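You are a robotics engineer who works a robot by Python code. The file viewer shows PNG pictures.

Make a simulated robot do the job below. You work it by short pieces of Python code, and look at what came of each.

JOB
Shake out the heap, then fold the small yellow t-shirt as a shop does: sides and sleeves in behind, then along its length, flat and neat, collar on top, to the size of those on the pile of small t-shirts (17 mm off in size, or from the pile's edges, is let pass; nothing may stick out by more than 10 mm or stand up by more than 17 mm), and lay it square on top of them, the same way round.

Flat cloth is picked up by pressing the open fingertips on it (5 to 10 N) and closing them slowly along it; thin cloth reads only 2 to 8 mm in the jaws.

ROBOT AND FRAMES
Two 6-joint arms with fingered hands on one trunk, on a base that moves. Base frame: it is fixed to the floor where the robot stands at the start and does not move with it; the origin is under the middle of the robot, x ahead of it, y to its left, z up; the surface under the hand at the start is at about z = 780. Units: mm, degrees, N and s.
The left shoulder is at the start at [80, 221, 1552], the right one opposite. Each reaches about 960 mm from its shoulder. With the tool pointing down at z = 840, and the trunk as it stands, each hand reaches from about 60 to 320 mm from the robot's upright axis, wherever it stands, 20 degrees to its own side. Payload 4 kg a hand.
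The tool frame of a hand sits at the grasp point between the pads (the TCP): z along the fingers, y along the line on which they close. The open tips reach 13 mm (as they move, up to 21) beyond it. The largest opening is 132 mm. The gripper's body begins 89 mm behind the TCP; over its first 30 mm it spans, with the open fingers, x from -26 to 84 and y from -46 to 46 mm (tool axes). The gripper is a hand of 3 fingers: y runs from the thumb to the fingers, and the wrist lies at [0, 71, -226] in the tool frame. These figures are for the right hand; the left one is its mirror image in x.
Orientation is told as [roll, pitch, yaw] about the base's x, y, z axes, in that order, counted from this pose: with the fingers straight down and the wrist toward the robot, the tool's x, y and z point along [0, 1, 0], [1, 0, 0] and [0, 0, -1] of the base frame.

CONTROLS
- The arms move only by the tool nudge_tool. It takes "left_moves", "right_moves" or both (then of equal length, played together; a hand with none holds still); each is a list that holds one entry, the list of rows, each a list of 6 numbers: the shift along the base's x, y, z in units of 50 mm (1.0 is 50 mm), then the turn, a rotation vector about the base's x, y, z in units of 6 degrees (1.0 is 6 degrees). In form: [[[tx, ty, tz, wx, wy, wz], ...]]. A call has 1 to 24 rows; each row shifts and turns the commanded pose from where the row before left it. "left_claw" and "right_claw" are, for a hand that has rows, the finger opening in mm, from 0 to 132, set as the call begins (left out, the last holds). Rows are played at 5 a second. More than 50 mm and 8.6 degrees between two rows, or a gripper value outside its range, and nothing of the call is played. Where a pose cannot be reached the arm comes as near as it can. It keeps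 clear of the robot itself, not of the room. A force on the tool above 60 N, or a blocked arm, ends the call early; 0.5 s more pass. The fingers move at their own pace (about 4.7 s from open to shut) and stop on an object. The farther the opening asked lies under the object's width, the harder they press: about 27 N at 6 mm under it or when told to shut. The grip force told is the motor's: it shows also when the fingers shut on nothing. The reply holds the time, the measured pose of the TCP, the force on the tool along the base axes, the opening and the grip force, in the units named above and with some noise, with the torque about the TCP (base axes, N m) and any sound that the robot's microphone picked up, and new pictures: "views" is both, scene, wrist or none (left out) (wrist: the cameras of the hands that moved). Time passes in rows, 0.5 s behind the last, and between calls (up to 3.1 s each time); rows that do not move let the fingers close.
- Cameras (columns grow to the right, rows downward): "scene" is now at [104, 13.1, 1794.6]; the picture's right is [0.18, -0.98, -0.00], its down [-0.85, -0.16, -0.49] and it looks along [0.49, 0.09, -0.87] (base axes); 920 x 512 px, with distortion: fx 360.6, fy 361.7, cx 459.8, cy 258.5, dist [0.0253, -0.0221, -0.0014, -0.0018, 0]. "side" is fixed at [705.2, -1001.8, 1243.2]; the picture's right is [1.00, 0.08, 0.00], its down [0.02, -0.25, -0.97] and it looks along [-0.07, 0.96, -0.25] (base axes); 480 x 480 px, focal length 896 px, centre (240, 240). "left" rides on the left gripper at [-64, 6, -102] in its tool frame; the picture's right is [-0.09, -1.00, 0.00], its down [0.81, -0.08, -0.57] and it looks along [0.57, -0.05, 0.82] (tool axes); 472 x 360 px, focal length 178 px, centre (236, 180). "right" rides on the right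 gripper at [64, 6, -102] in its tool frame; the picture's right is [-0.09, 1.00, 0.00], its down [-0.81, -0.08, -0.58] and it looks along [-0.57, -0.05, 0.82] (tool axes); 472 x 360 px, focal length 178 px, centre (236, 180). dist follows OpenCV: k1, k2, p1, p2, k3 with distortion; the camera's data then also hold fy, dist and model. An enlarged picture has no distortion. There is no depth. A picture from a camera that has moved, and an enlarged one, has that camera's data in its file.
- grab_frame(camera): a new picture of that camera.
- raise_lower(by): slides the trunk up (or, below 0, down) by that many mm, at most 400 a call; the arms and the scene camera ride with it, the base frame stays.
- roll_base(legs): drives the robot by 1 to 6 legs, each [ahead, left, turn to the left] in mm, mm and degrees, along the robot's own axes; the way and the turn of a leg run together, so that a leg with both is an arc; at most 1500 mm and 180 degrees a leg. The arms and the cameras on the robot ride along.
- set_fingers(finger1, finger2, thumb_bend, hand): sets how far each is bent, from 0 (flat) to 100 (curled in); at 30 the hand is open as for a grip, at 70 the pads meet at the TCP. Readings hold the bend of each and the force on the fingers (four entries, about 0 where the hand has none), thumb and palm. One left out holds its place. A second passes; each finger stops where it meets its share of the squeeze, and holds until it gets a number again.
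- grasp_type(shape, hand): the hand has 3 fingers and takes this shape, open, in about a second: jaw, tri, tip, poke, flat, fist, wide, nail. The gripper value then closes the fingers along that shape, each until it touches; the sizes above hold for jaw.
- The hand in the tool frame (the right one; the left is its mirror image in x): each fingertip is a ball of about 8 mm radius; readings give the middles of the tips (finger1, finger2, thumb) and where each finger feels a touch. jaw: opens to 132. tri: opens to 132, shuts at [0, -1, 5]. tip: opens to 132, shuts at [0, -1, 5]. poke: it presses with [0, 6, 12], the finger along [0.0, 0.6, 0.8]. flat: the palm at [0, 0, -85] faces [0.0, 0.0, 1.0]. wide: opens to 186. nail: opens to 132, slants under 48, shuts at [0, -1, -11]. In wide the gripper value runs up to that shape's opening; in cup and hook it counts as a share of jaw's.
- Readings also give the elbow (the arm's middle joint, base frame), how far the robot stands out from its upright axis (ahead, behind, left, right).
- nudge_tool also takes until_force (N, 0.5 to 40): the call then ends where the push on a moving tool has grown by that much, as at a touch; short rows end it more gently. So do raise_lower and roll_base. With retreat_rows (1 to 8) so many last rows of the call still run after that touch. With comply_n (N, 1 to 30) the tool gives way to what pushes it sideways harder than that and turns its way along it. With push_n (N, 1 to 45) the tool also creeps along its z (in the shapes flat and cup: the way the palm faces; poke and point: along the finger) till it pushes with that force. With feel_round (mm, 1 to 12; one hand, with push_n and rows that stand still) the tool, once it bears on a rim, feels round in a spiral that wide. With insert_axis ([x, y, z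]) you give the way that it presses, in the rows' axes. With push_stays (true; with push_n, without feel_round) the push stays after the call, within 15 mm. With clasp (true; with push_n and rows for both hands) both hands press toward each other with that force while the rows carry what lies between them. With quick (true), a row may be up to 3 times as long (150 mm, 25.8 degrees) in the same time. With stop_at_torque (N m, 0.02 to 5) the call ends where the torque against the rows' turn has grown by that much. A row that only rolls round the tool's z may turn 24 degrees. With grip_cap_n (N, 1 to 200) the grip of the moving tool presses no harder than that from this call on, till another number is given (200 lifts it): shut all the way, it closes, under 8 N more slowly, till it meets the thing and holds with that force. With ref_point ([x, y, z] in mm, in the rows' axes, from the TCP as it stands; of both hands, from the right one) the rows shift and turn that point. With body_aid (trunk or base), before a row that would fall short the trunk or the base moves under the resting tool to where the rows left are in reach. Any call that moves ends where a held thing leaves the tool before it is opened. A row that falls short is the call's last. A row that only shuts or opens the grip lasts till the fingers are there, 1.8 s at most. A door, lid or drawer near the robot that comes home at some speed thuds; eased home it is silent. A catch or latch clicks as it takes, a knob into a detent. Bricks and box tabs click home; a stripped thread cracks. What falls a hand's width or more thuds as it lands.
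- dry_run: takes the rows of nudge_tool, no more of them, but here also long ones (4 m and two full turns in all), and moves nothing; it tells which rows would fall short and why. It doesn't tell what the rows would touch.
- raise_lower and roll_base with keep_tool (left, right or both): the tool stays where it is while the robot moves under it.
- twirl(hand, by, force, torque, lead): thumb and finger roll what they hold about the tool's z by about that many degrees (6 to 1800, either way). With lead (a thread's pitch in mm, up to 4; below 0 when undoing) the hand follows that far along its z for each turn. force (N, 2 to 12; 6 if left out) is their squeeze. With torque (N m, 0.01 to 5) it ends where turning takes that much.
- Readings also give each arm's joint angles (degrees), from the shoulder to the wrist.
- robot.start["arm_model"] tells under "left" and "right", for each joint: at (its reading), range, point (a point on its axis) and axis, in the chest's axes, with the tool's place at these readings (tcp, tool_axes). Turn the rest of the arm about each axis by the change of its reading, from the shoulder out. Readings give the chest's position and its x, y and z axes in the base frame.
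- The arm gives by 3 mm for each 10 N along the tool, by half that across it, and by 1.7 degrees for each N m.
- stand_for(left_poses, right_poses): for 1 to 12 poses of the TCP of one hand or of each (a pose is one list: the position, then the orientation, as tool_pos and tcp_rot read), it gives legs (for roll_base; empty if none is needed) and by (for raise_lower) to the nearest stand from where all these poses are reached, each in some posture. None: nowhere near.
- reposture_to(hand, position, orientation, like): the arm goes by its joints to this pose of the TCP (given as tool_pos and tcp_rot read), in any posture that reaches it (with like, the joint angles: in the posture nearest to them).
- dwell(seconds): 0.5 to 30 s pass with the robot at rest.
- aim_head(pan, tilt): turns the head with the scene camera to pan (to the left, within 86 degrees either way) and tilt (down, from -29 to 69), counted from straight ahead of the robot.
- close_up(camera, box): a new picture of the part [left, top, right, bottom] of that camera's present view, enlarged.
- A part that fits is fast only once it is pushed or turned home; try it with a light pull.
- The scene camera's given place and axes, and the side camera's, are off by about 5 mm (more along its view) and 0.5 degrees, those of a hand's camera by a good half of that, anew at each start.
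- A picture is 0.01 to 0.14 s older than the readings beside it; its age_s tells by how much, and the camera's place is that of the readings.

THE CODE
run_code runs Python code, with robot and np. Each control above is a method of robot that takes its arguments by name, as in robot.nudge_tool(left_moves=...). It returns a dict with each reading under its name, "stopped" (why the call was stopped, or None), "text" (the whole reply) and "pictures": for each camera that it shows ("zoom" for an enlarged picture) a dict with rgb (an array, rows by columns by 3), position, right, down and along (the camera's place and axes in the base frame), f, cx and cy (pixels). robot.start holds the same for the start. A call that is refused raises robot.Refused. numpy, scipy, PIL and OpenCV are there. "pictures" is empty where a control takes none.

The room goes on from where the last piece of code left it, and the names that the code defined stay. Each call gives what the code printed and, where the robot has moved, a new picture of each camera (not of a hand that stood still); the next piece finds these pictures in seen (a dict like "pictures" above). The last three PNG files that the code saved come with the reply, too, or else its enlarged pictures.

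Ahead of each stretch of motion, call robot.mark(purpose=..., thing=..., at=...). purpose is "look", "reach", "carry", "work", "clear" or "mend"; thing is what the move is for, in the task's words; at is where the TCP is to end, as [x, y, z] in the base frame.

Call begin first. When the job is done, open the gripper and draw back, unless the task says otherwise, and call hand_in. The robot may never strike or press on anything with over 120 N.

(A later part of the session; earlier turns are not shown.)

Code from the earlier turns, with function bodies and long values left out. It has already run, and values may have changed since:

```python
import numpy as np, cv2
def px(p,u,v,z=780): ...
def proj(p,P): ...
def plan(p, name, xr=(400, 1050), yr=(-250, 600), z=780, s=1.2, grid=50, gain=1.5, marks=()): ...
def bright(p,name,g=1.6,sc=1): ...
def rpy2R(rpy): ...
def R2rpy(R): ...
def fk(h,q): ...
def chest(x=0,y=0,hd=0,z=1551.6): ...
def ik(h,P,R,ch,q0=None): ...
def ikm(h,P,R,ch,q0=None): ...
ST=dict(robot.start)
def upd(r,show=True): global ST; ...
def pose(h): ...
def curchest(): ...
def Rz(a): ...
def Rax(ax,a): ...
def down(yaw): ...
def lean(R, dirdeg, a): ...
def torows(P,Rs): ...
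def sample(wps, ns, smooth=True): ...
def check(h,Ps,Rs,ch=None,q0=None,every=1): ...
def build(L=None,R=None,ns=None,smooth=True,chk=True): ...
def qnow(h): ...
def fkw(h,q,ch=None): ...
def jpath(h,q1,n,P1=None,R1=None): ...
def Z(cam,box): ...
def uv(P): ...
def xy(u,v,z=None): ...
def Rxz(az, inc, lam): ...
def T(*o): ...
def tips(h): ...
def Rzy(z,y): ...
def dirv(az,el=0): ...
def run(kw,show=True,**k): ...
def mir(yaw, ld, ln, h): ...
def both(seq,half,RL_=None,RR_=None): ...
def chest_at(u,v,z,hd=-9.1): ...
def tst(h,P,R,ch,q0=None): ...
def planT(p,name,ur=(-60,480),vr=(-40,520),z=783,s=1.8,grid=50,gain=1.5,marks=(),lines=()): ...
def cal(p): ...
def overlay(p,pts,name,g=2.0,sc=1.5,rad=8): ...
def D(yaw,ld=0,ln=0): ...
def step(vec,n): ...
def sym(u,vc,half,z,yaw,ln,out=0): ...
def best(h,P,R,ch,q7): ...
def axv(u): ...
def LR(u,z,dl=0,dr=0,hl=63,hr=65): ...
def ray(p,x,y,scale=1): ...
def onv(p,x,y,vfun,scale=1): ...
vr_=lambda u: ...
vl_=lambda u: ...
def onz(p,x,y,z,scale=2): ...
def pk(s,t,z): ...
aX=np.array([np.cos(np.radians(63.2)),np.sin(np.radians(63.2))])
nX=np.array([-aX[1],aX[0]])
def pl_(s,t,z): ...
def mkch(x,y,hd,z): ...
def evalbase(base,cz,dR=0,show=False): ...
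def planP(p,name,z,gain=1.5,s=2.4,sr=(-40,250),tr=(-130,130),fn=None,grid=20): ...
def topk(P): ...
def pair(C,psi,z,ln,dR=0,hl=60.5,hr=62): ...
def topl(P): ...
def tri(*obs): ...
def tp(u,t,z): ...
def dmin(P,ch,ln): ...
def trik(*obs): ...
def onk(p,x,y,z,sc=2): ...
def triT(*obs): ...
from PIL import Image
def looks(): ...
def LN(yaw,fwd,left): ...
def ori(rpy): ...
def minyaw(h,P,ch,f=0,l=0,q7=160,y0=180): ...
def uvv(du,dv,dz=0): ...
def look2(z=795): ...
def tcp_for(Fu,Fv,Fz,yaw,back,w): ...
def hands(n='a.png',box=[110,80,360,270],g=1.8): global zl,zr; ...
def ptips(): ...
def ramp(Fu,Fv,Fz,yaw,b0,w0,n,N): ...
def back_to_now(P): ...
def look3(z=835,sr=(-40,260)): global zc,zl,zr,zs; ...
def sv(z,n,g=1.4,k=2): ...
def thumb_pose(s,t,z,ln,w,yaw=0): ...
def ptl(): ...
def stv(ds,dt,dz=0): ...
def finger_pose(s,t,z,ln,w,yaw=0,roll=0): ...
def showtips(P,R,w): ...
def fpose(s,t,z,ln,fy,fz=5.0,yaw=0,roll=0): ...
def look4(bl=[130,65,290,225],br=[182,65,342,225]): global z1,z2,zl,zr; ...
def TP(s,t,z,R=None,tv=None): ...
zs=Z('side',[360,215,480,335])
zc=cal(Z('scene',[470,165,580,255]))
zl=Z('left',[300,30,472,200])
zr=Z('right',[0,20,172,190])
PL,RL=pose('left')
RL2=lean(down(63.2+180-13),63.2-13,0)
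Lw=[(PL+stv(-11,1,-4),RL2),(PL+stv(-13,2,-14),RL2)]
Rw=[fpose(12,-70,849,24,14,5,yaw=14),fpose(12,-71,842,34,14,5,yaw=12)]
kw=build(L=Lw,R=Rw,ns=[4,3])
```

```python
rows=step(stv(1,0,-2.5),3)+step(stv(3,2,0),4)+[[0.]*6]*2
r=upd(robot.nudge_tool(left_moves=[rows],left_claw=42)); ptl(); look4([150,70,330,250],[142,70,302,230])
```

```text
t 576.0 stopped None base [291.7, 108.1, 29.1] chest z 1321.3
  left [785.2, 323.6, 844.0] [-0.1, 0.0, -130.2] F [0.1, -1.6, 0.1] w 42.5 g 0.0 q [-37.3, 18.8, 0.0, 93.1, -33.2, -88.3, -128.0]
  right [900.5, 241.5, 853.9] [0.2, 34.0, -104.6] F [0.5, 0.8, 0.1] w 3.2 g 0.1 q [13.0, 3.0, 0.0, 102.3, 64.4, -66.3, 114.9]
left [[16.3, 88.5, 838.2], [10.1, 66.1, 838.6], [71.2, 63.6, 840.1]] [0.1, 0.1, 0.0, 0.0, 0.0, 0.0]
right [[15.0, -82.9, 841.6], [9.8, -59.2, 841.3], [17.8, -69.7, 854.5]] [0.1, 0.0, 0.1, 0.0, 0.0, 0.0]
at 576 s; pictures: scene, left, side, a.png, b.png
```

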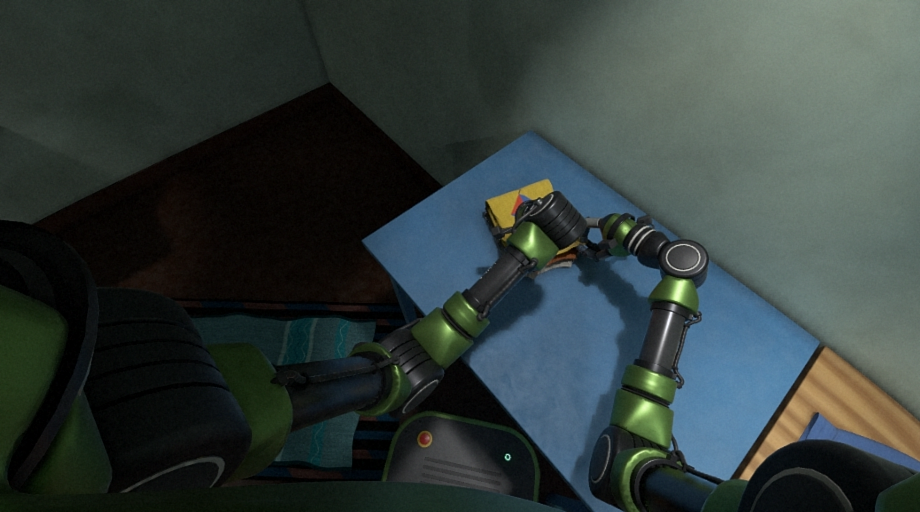

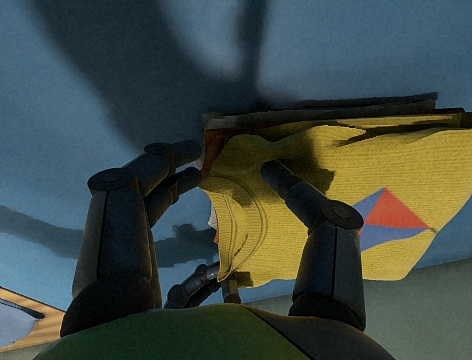

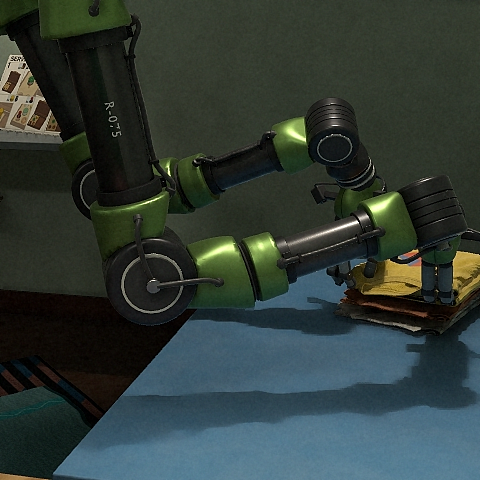

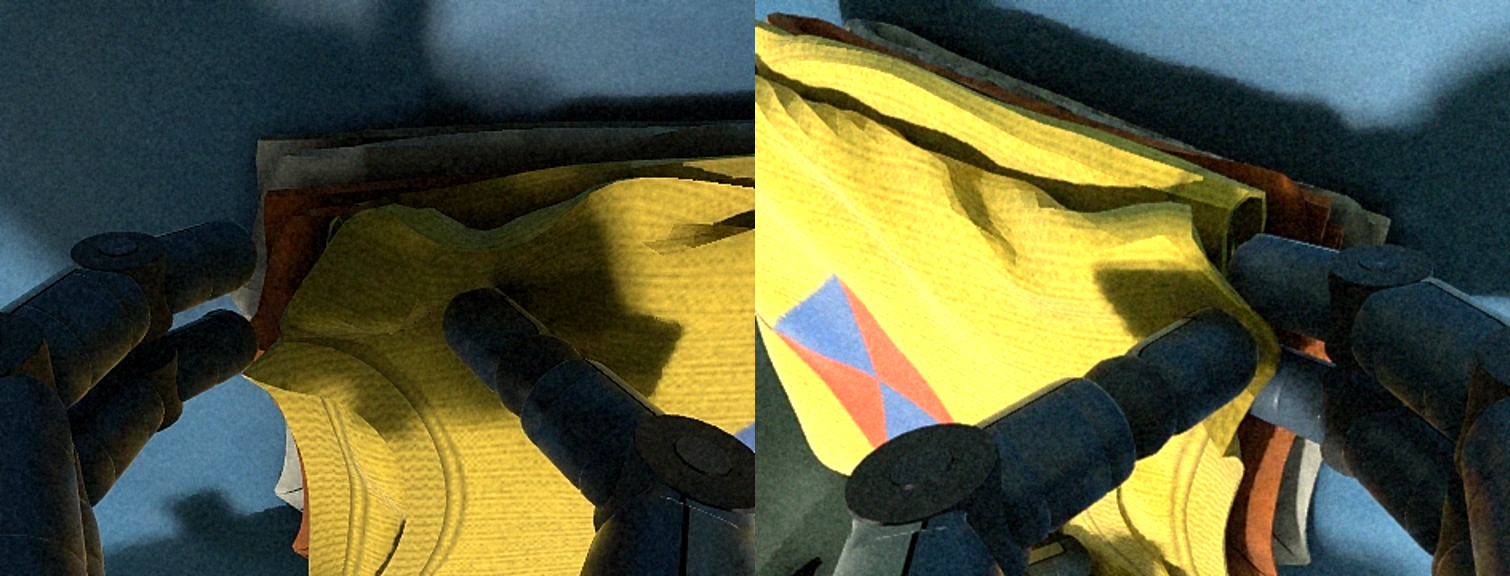

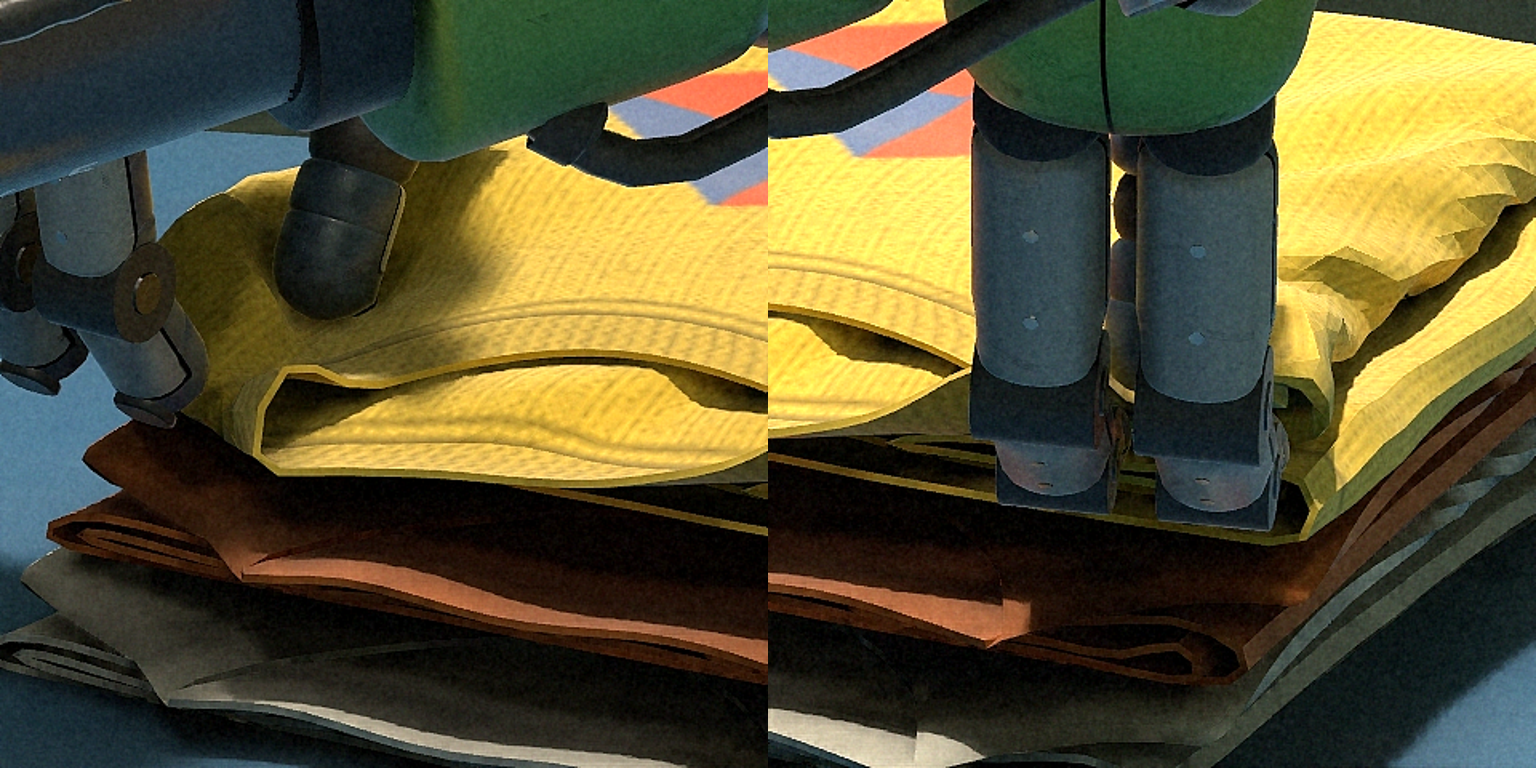

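```python
robot.mark(purpose='clear',thing='right shoulder of the yellow t-shirt',at=[float(x) for x in pose('right')[0]+stv(-12,0,3)])
rows=[[0.]*6]*2+step(stv(-12,-1,2),4)
r=upd(robot.nudge_tool(right_moves=[rows],right_claw=40)); ptl(); look4([150,70,330,250],[122,70,302,250])
```

```text
t 578.2 stopped None base [291.7, 108.1, 29.1] chest z 1321.3
  left [785.1, 323.6, 844.0] [-0.1, 0.0, -130.2] F [-0.3, -1.3, 0.0] w 42.8 g 0.0 q [-37.3, 18.8, 0.0, 93.1, -33.2, -88.3, -128.0]
  right [896.0, 230.8, 856.4] [0.2, 34.0, -104.6] F [0.9, 0.3, 0.0] w 40.1 g 0.1 q [14.3, 2.0, 0.0, 103.9, 64.8, -67.7, 114.9]
left [[16.3, 88.5, 838.2], [10.0, 66.2, 838.6], [71.2, 63.6, 840.1]] [0.1, 0.0, 0.1, 0.1, 0.0, 0.0]
right [[-9.1, -85.3, 837.0], [-13.6, -63.1, 836.7], [33.4, -64.1, 869.9]] [0.0, 0.0, 0.0, 0.0, 0.1, 0.0]
at 578 s; pictures: scene, right, side, a.png, b.png
```

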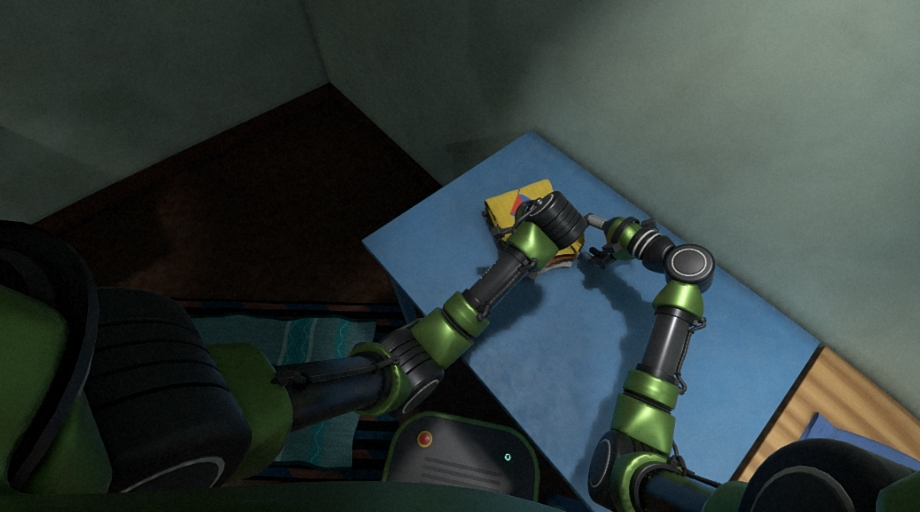

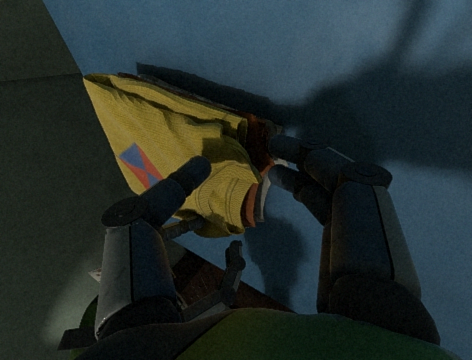

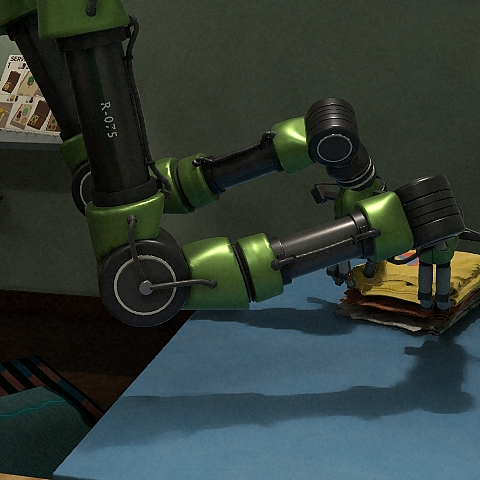

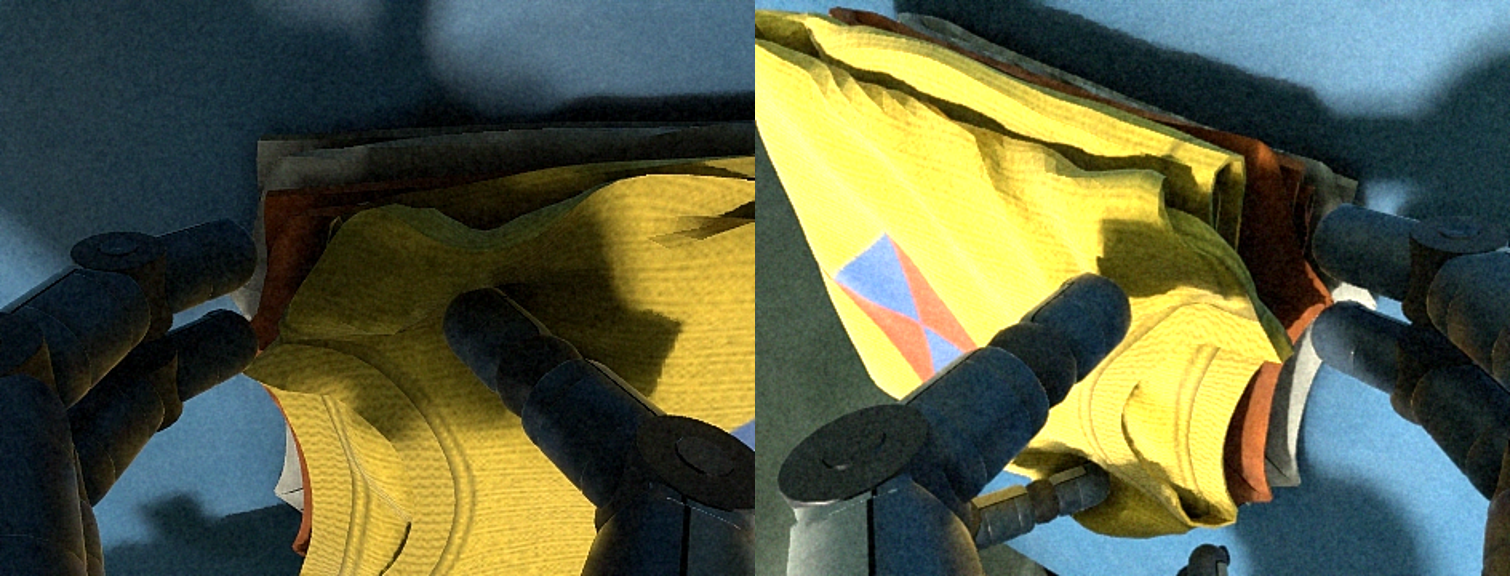

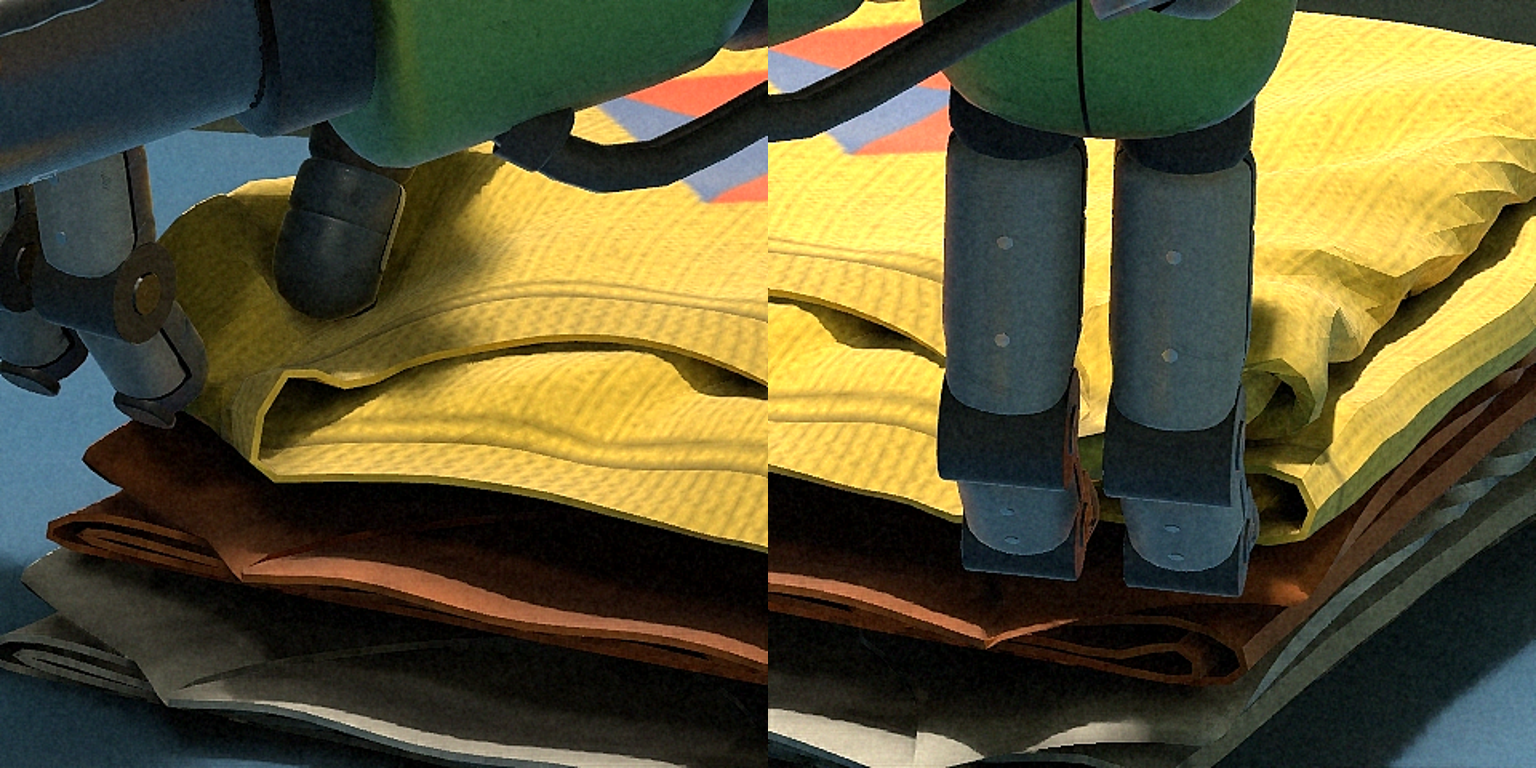

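```python
PL,RL=pose('left'); PR,RR=pose('right')
Lo,Ro=pair(pl_(105,-2,920),63.2,920,8,0,80,80)
robot.mark(purpose='reach',thing='fold of the yellow t-shirt',at=[float(x) for x in pl_(185,55,850)])
kw=build(L=[(PL+stv(-2,0,36),RL),Lo],R=[(PR+stv(-2,0,40),RR),Ro],ns=[3,6]); r=run(kw); ptl(); look3(845)
```

```text
left rows 9 max step 18 mm 2.6 deg ikerr 0.0 qend [ -34.   25.   94.  -44.  -95. -126.]
right rows 9 max step 27 mm 4.8 deg ikerr 0.0 qend [ -3.  26.  93.  23. -77. 152.]
t 581.4 stopped None base [291.7, 108.1, 29.1] chest z 1321.3
  left [808.2, 384.2, 918.9] [0.1, 7.9, -116.7] F [-0.2, -0.7, -0.8] w 42.5 g 0.0 q [-34.3, 24.8, 0.0, 95.1, -44.0, -95.5, -125.7]
  right [950.4, 311.7, 919.7] [-0.1, 7.9, -117.1] F [0.7, -0.2, -0.1] w 40.1 g 0.1 q [-2.7, 25.0, 0.0, 94.9, 23.2, -77.4, 152.6]
left [[76.7, 88.9, 910.1], [77.5, 65.6, 909.5], [136.8, 77.5, 919.2]] [0.0, 0.0, 0.0, 0.1, 0.0, 0.0]
right [[78.3, -93.1, 911.3], [78.6, -70.5, 911.0], [134.2, -81.7, 920.7]] [0.0, 0.1, 0.0, 0.1, 0.0, 0.0]
at 581 s; pictures: scene, right, left, side, a.png, b.png, c.png
```

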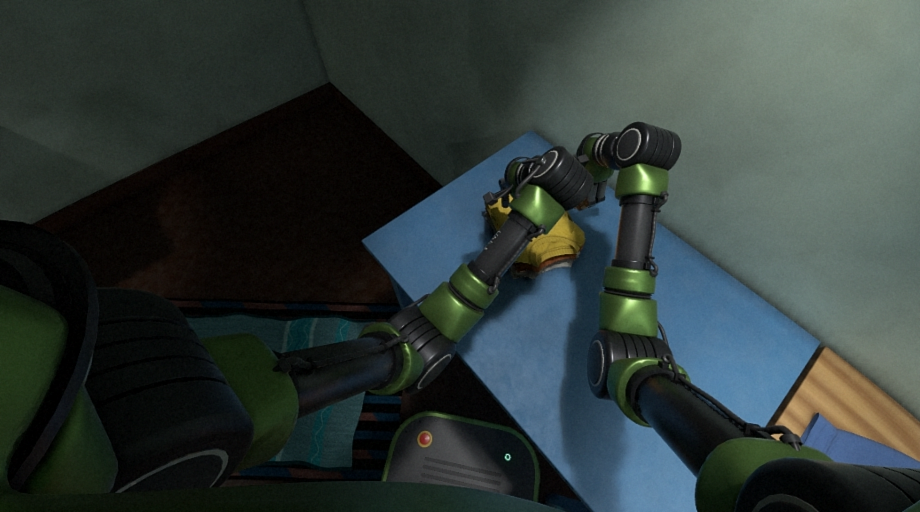

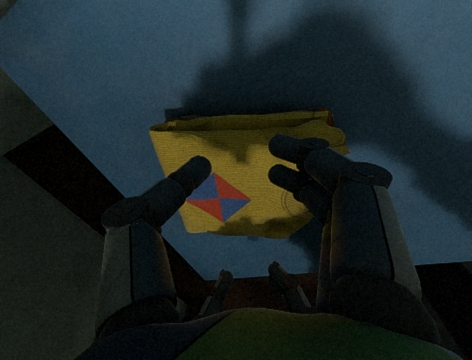

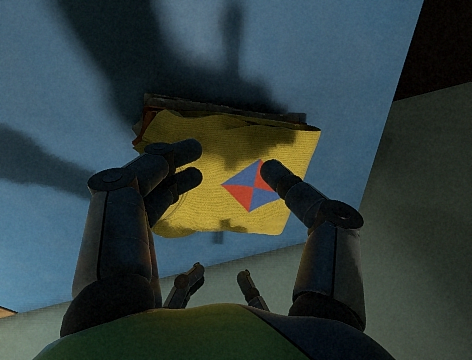

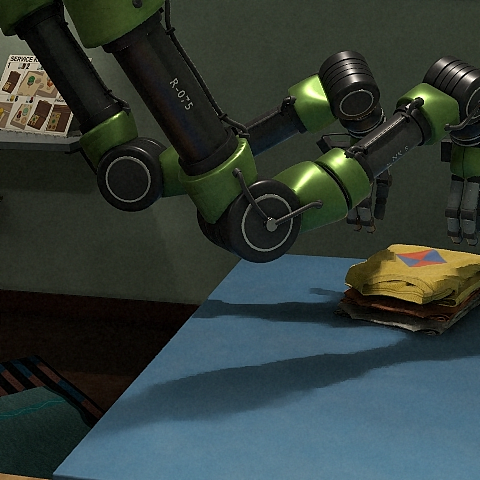

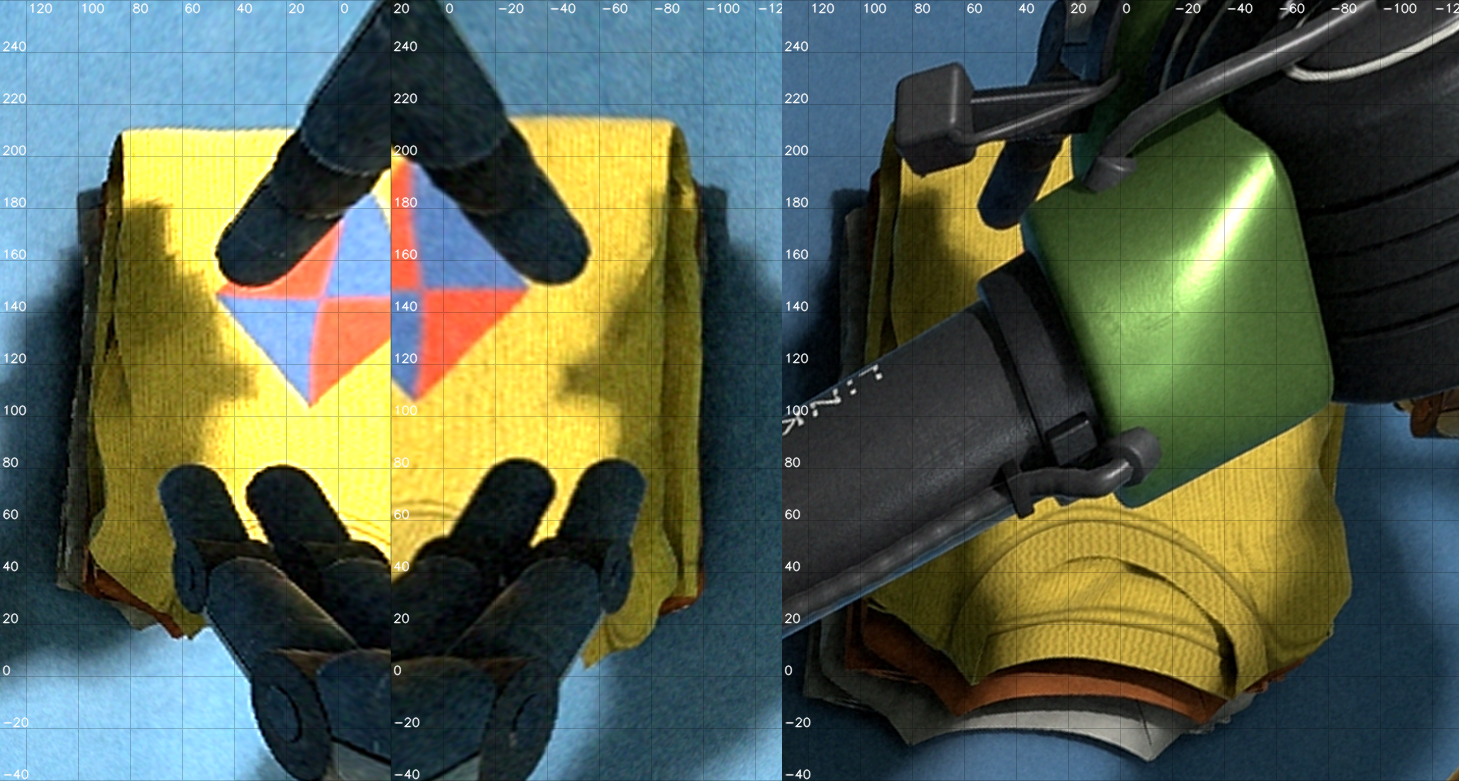

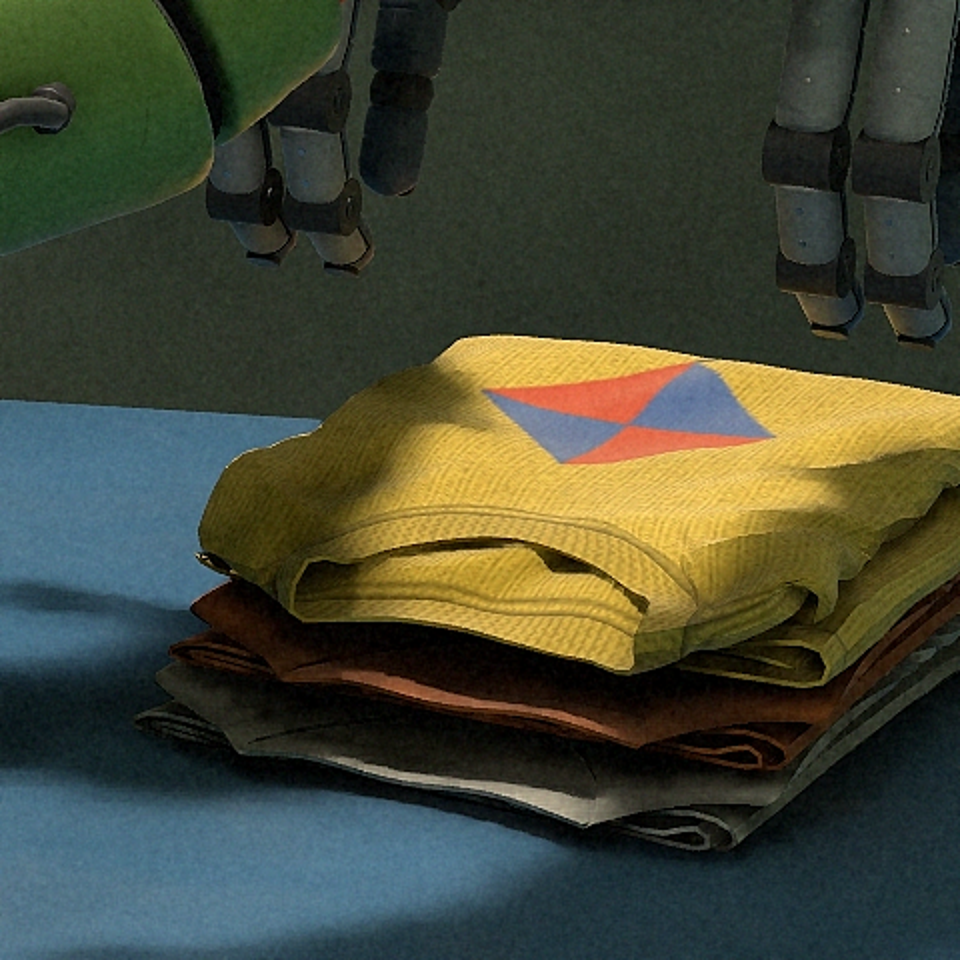

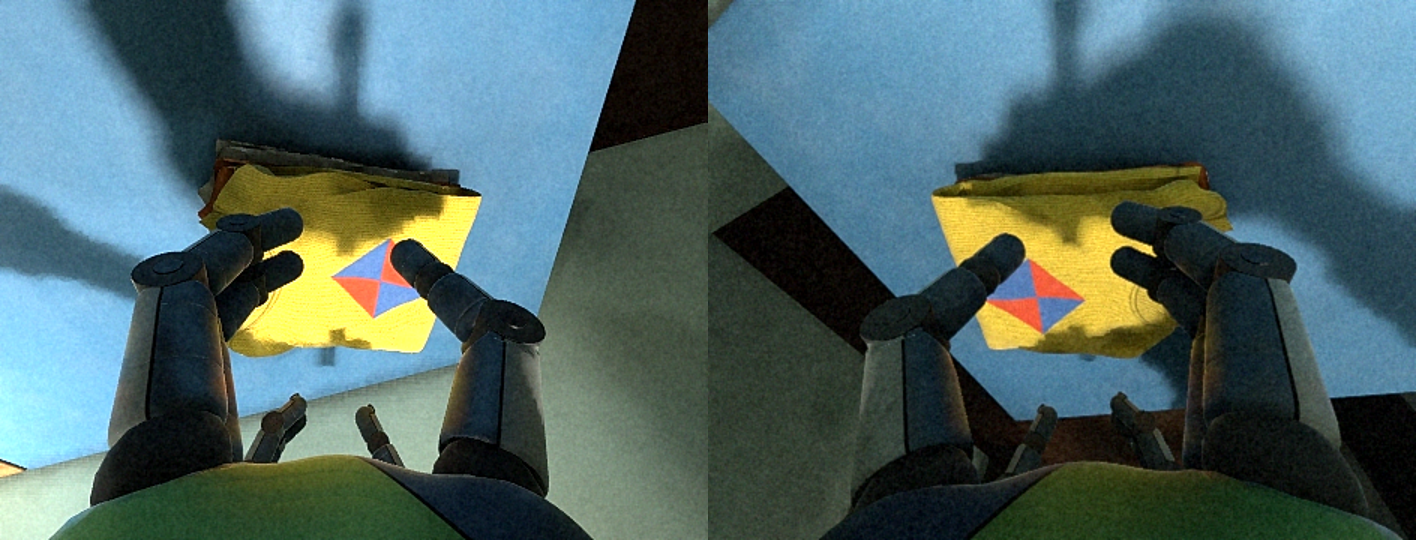

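```python
zl=Z('left',[120,75,335,245]); zr=Z('right',[137,85,362,255]); zs=Z('side',[330,220,480,370]); zc=cal(Z('scene',[470,170,610,290]))
Image.fromarray(np.hstack([sv(zl,None,1.8,2),sv(zr,None,2.4,2)])).save('a.png'); sv(zs,'b.png',1.7,2.5); sv(zc,'c.png',1.8,1.6)
```

```text
at 581 s; pictures: a.png, b.png, c.png
```

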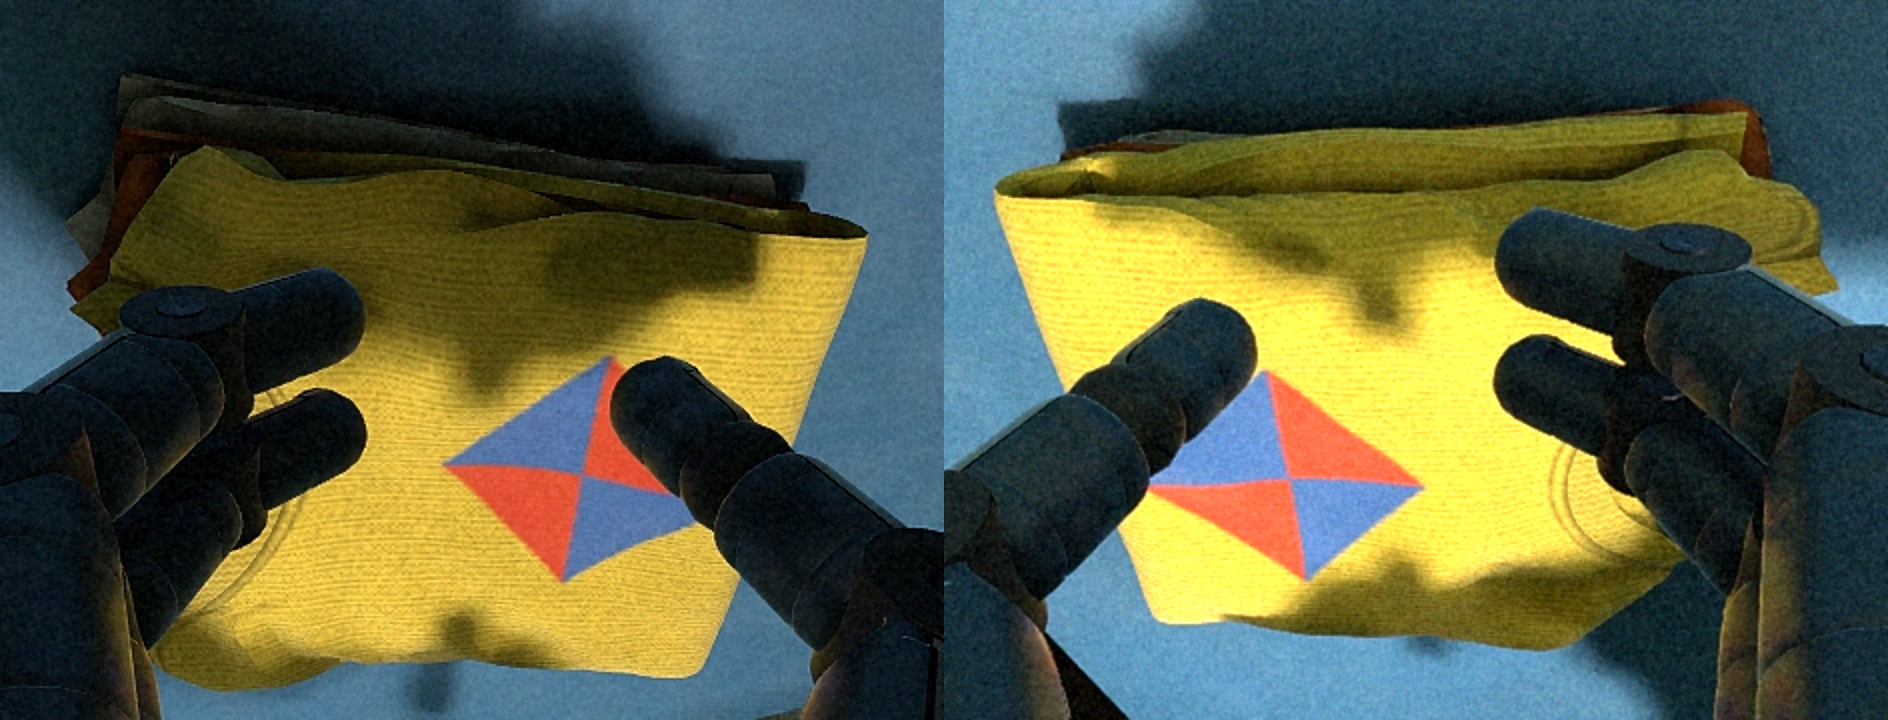

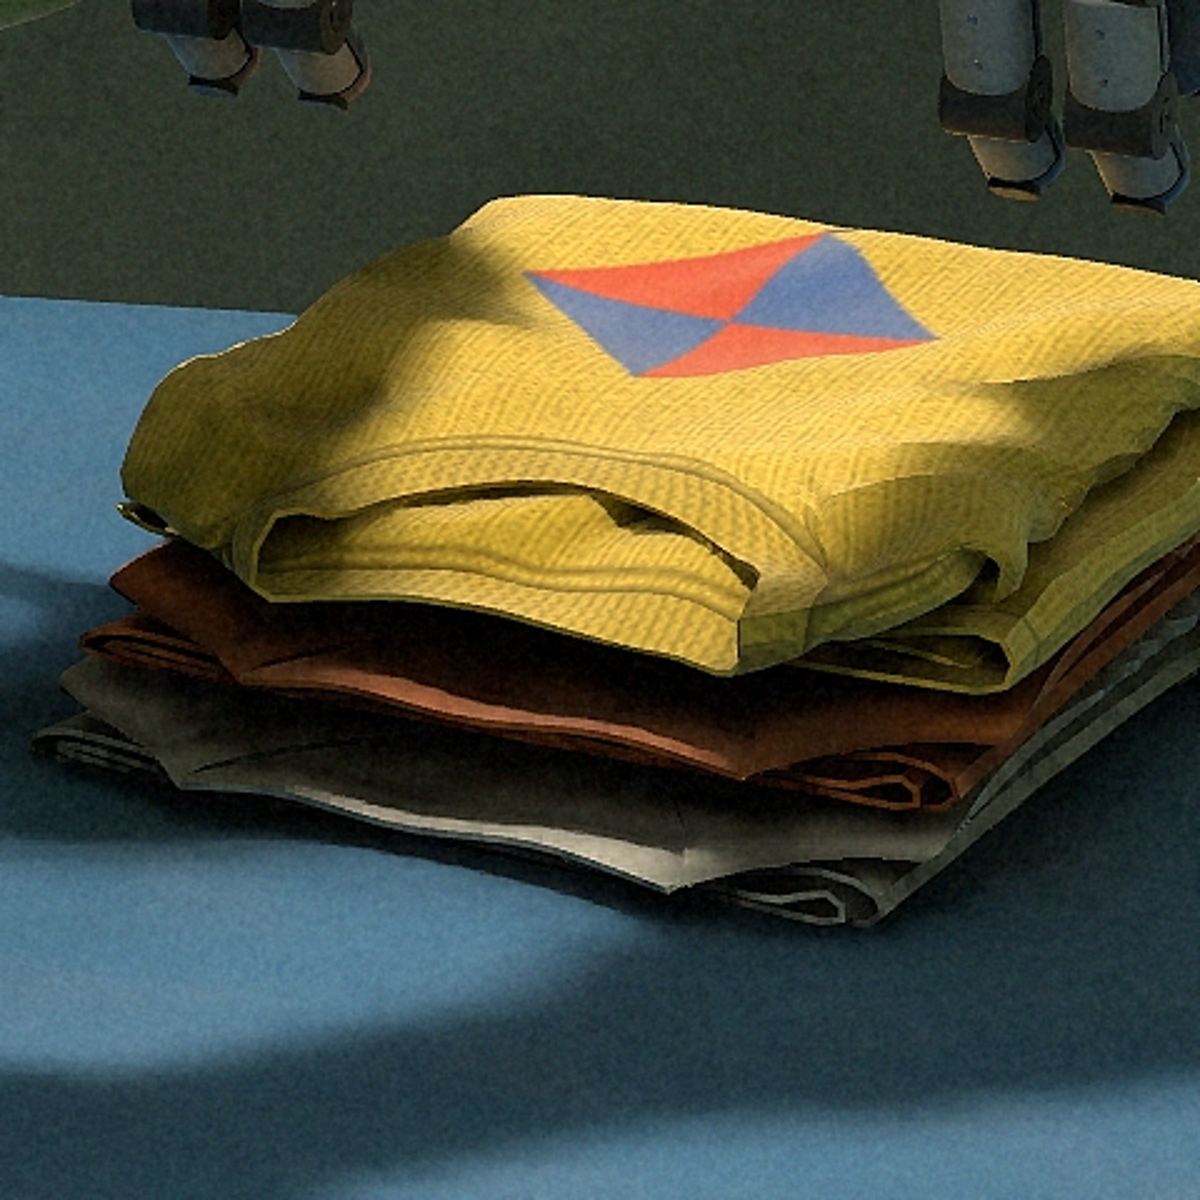

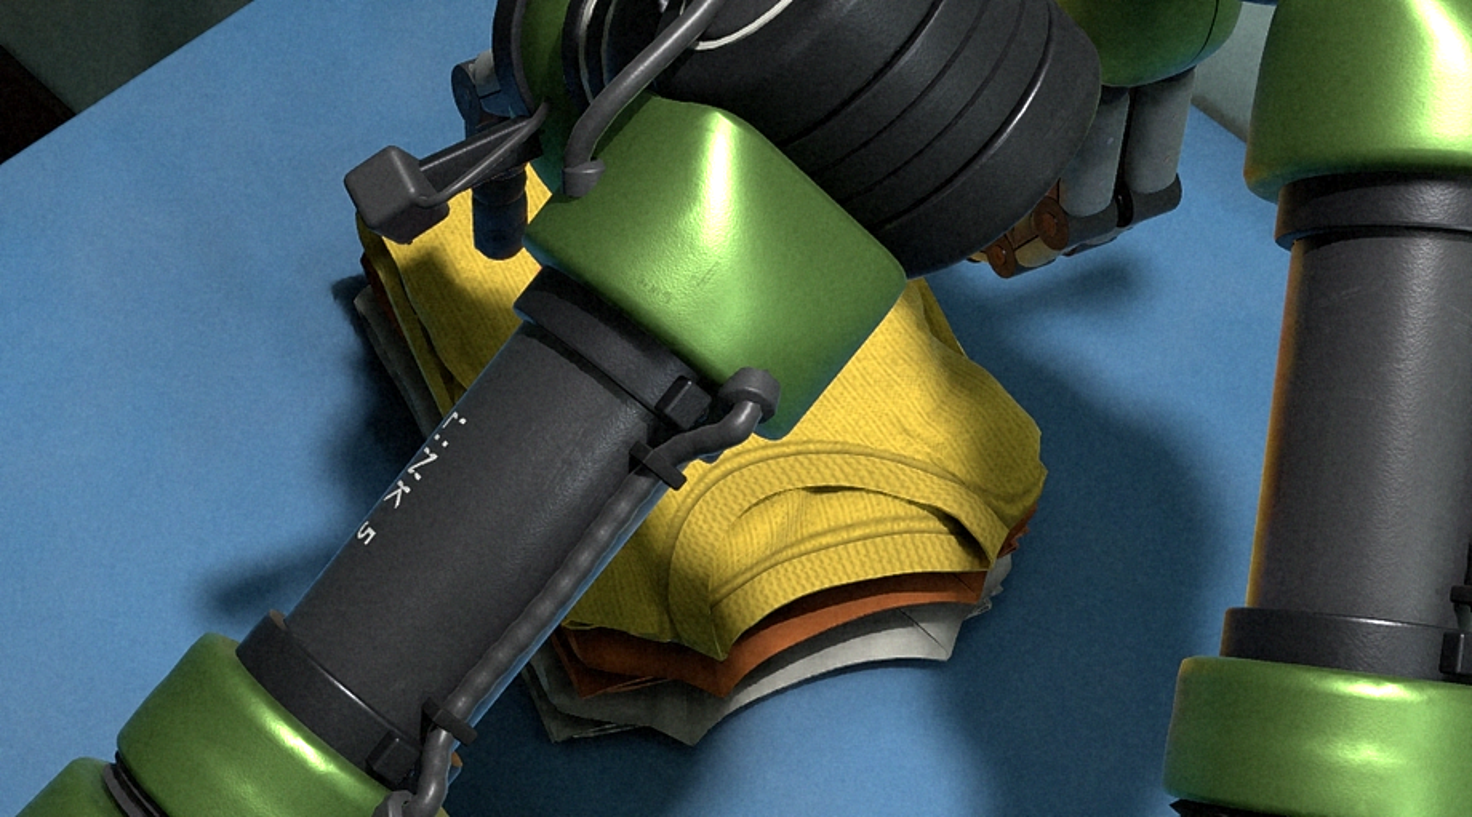

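```python
def T(n,L=None,R=None,S=None,C=None,k=(2,2,2.5,1.6),off=944):
    o=[]
    if L: o.append((zl,L[0],L[1],k[0]))
    if R: o.append((zr,R[0]-off,R[1],k[1]))
    if S: o.append((zs,S[0],S[1],k[2]))
    if C: o.append((zc,C[0],C[1],k[3]))
    print(n,*tri(*o))
T('kite near',L=(445,466),R=(1422,487),S=(636,377))
T('kite centre',L=(582,475),R=(1290,480),S=(725,322))
T('kite left',L=(610,356),R=(1309,580),S=(524,272))
T('kite right',L=(563,582),R=(1266,370),S=(938,340))
T('kite centre LR',L=(582,475),R=(1290,480))
T('foldL top',L=(850,238),R=(1165,622),S=(505,198))
T('foldR top',L=(692,675),R=(1005,196))
T('neckL',L=(72,311),S=(265,595),C=(724,660))
T('neckR',R=(1838,290),S=(735,672),C=(988,570))
T('hemR',R=(1744,113),S=(1010,665))
T('hemL',L=(172,153),S=(120,507))
T('shoulderR',R=(1730,155),S=(1020,560),C=(1040,435))
T('shoulderL top',L=(205,147),S=(122,470))
T('collar front',S=(590,490),C=(810,490))
T('pile neckL',L=(68,285),S=(243,685),C=(722,697))
T('pile neckR',S=(745,778),C=(978,603))
print(topl(np.array(zl['position'])),topl(np.array(zr['position'])))
```

```text
kite near [104.7  11.7 848.7] [0.9, 2.4, 2.3]
kite centre [145.7   8.6 850. ] [1.5, 2.6, 2.6]
kite left [145.1  51.  854.1] [1.0, 2.8, 2.9]
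kite right [145.5 -34.5 852.5] [2.0, 2.4, 2.7]
kite centre LR [146.1   7.5 847.4] [0.9, 0.9]
foldL top [205.8  81.4 850.5] [4.1, 2.6, 3.7]
foldR top [204.6 -89.  849.5] [1.5, 1.5]
neckL [  5.6  47.3 826.6] [1.3, 1.3, 2.0]
neckR [ -4.1 -48.1 832.7] [0.8, 0.3, 0.8]
hemR [ 26.3 -90.6 831.3] [2.3, 2.3]
hemL [ 38.1  90.3 829.5] [1.1, 1.1]
shoulderR [ 31.4 -87.5 847.7] [2.1, 2.3, 2.7]
shoulderL top [ 46.5  93.6 834.3] [1.4, 1.4]
collar front [ 41.3  -2.3 846.9] [0.0, 0.0]
pile neckL [ -0.4  47.9 810.6] [1.8, 1.2, 2.1]
pile neckR [ -6.2 -50.7 812.9] [1.0, 1.0]
[  86.2  141.7 1019.1] [  85.4 -145.8 1020.3]
at 581 s; pictures: none, as the robot has not moved
```

```python
def at_s(p,x,y,sc,s):
    o,d=ray(p,x,y,sc); k=(s-topl(o)[0])/np.dot(d[:2],aX); return topl(o+k*d)
def at_t(p,x,y,sc,t):
    o,d=ray(p,x,y,sc); k=(t-topl(o)[1])/np.dot(d[:2],nX); return topl(o+k*d)
def at_z(p,x,y,sc,z):
    o,d=ray(p,x,y,sc); k=(z-o[2])/d[2]; return topl(o+k*d)
def sil(p,xs):
    im=p['rgb'].astype(float); m=(im[...,0]>55)&(im[...,1]>45)&(im[...,2]<0.55*im[...,0])
    m=cv2.morphologyEx(m.astype(np.uint8),cv2.MORPH_OPEN,np.ones((3,3)))
    return [(x,int(np.argmax(m[:,x]))) for x in xs if m[:,x].any()]
for x,y in sil(zs,range(200,480,25)): print(x,y,at_s(zs,x,y,1,196),at_s(zs,x,y,1,204))
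print('left edge'); 
for x,y,t in[(452,236,82),(400,255,84),(330,292,88),(298,318,88),(190,360,88),(150,400,90)]: print(at_t(zs,x,y,2.5,t))
print('fold from hand cams')
for x,y in[(866,238),(830,340),(800,420),(730,600)]: print(at_z(zl,x,y,2,845))
for x,y in[(996,195),(1030,300),(1060,390),(1130,550)]: print(at_z(zr,x-944,y,2,845))
print('pile fold corners',at_z(zl,808,205,2,810),at_z(zr,1062-944,158,2,810))
```

```text
200 81 [196.   78.  855.9] [204.   81.1 853.7]
225 79 [196.   64.3 858.9] [204.   67.3 856.7]
250 81 [196.   50.6 859.7] [204.   53.6 857.5]
275 83 [196.   37.1 860.5] [204.   39.9 858.3]
300 86 [196.   23.6 860.8] [204.   26.4 858.6]
325 90 [196.   10.2 860.6] [204.   12.9 858.3]
350 93 [196.   -3.  860.8] [204.   -0.3 858.6]
375 97 [196.  -16.1 860.6] [204.  -13.5 858.3]
400 101 [196.  -29.1 860.3] [204.  -26.6 858.1]
425 104 [196.  -42.  860.6] [204.  -39.6 858.4]
450 108 [196.  -54.8 860.3] [204.  -52.4 858.1]
475 113 [196.  -67.5 859.6] [204.  -65.2 857.3]
left edge
[179.9  82.  851.8]
[156.8  84.  852.9]
[130.1  88.  850.8]
[114.   88.  849.2]
[ 61.2  88.  853.6]
[ 47.3  90.  848.7]
fold from hand cams
[209.5  82.4 845. ]
[210.3  53.  845. ]
[210.5  26.  845. ]
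[210.  -51.9 845. ]
[212.2 -87.6 845. ]
[214.2 -56.8 845. ]
[216.  -25.6 845. ]
[213.5  45.2 845. ]
pile fold corners [211.6  79.6 810. ] [211.3 -86.1 810. ]
at 581 s; pictures: none, as the robot has not moved
```

```python
La=fpose(205,58,880,33,31,5,yaw=0); Ra=fpose(207,-62,880,33,31,5,yaw=0)
Lb=fpose(208,58,852,35,31,5); Rb=fpose(210,-62,852,35,31,5)
Lc=fpose(209,58,837,35,31,5); Rc=fpose(211,-62,837,35,31,5)
robot.mark(purpose='work',thing='fold of the yellow t-shirt',at=[float(x) for x in Lc[0]])
kw=build(L=[La,Lb,Lc],R=[Ra,Rb,Rc],ns=[7,3,4])
for h in('left_moves','right_moves'): kw[h][0]+= [[0.]*6]*3
r=run(kw,left_claw=46,right_claw=46); ptl(); print(ST.get('left_mean force'),ST.get('right_mean force'))
zl=Z('left',[60,60,340,270]); zr=Z('right',[132,60,412,270]); zs=Z('side',[330,220,480,370])
Image.fromarray(np.hstack([sv(zl,None,1.8,1.6),sv(zr,None,2.4,1.6)])).save('a.png'); sv(zs,'b.png',1.7,2)
```

```text
left rows 14 max step 28 mm 3.6 deg ikerr 0.0 qend [ -31.   26.   70.  -71.  -68. -103.]
right rows 14 max step 29 mm 3.6 deg ikerr 0.0 qend [ -7.  26.  71.  51. -35. 127.]
t 585.4 stopped None base [291.7, 108.1, 29.1] chest z 1321.4
  left [881.4, 487.1, 860.2] [0.4, 34.8, -116.4] F [0.7, 0.0, 2.6] w 44.5 g 0.2 q [-31.1, 25.6, 0.0, 71.8, -70.5, -68.6, -104.1]
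  right [989.7, 435.0, 859.9] [0.1, 34.9, -116.7] F [0.6, 0.3, 4.0] w 45.2 g 0.1 q [-6.9, 24.9, 0.0, 72.9, 50.0, -35.5, 128.0]
left [[208.7, 70.8, 838.8], [210.0, 47.2, 838.3], [259.9, 59.0, 876.0]] [0.0, 0.0, 0.0, 0.0, 0.0, 0.0]
right [[210.6, -74.0, 837.4], [211.6, -49.0, 838.2], [261.4, -61.4, 874.9]] [0.1, 0.1, 0.0, 0.0, 0.1, 0.0]
[0.42, -0.13, 1.89] [0.61, -0.14, 3.44]
at 585 s; pictures: scene, right, left, side, a.png, b.png
```

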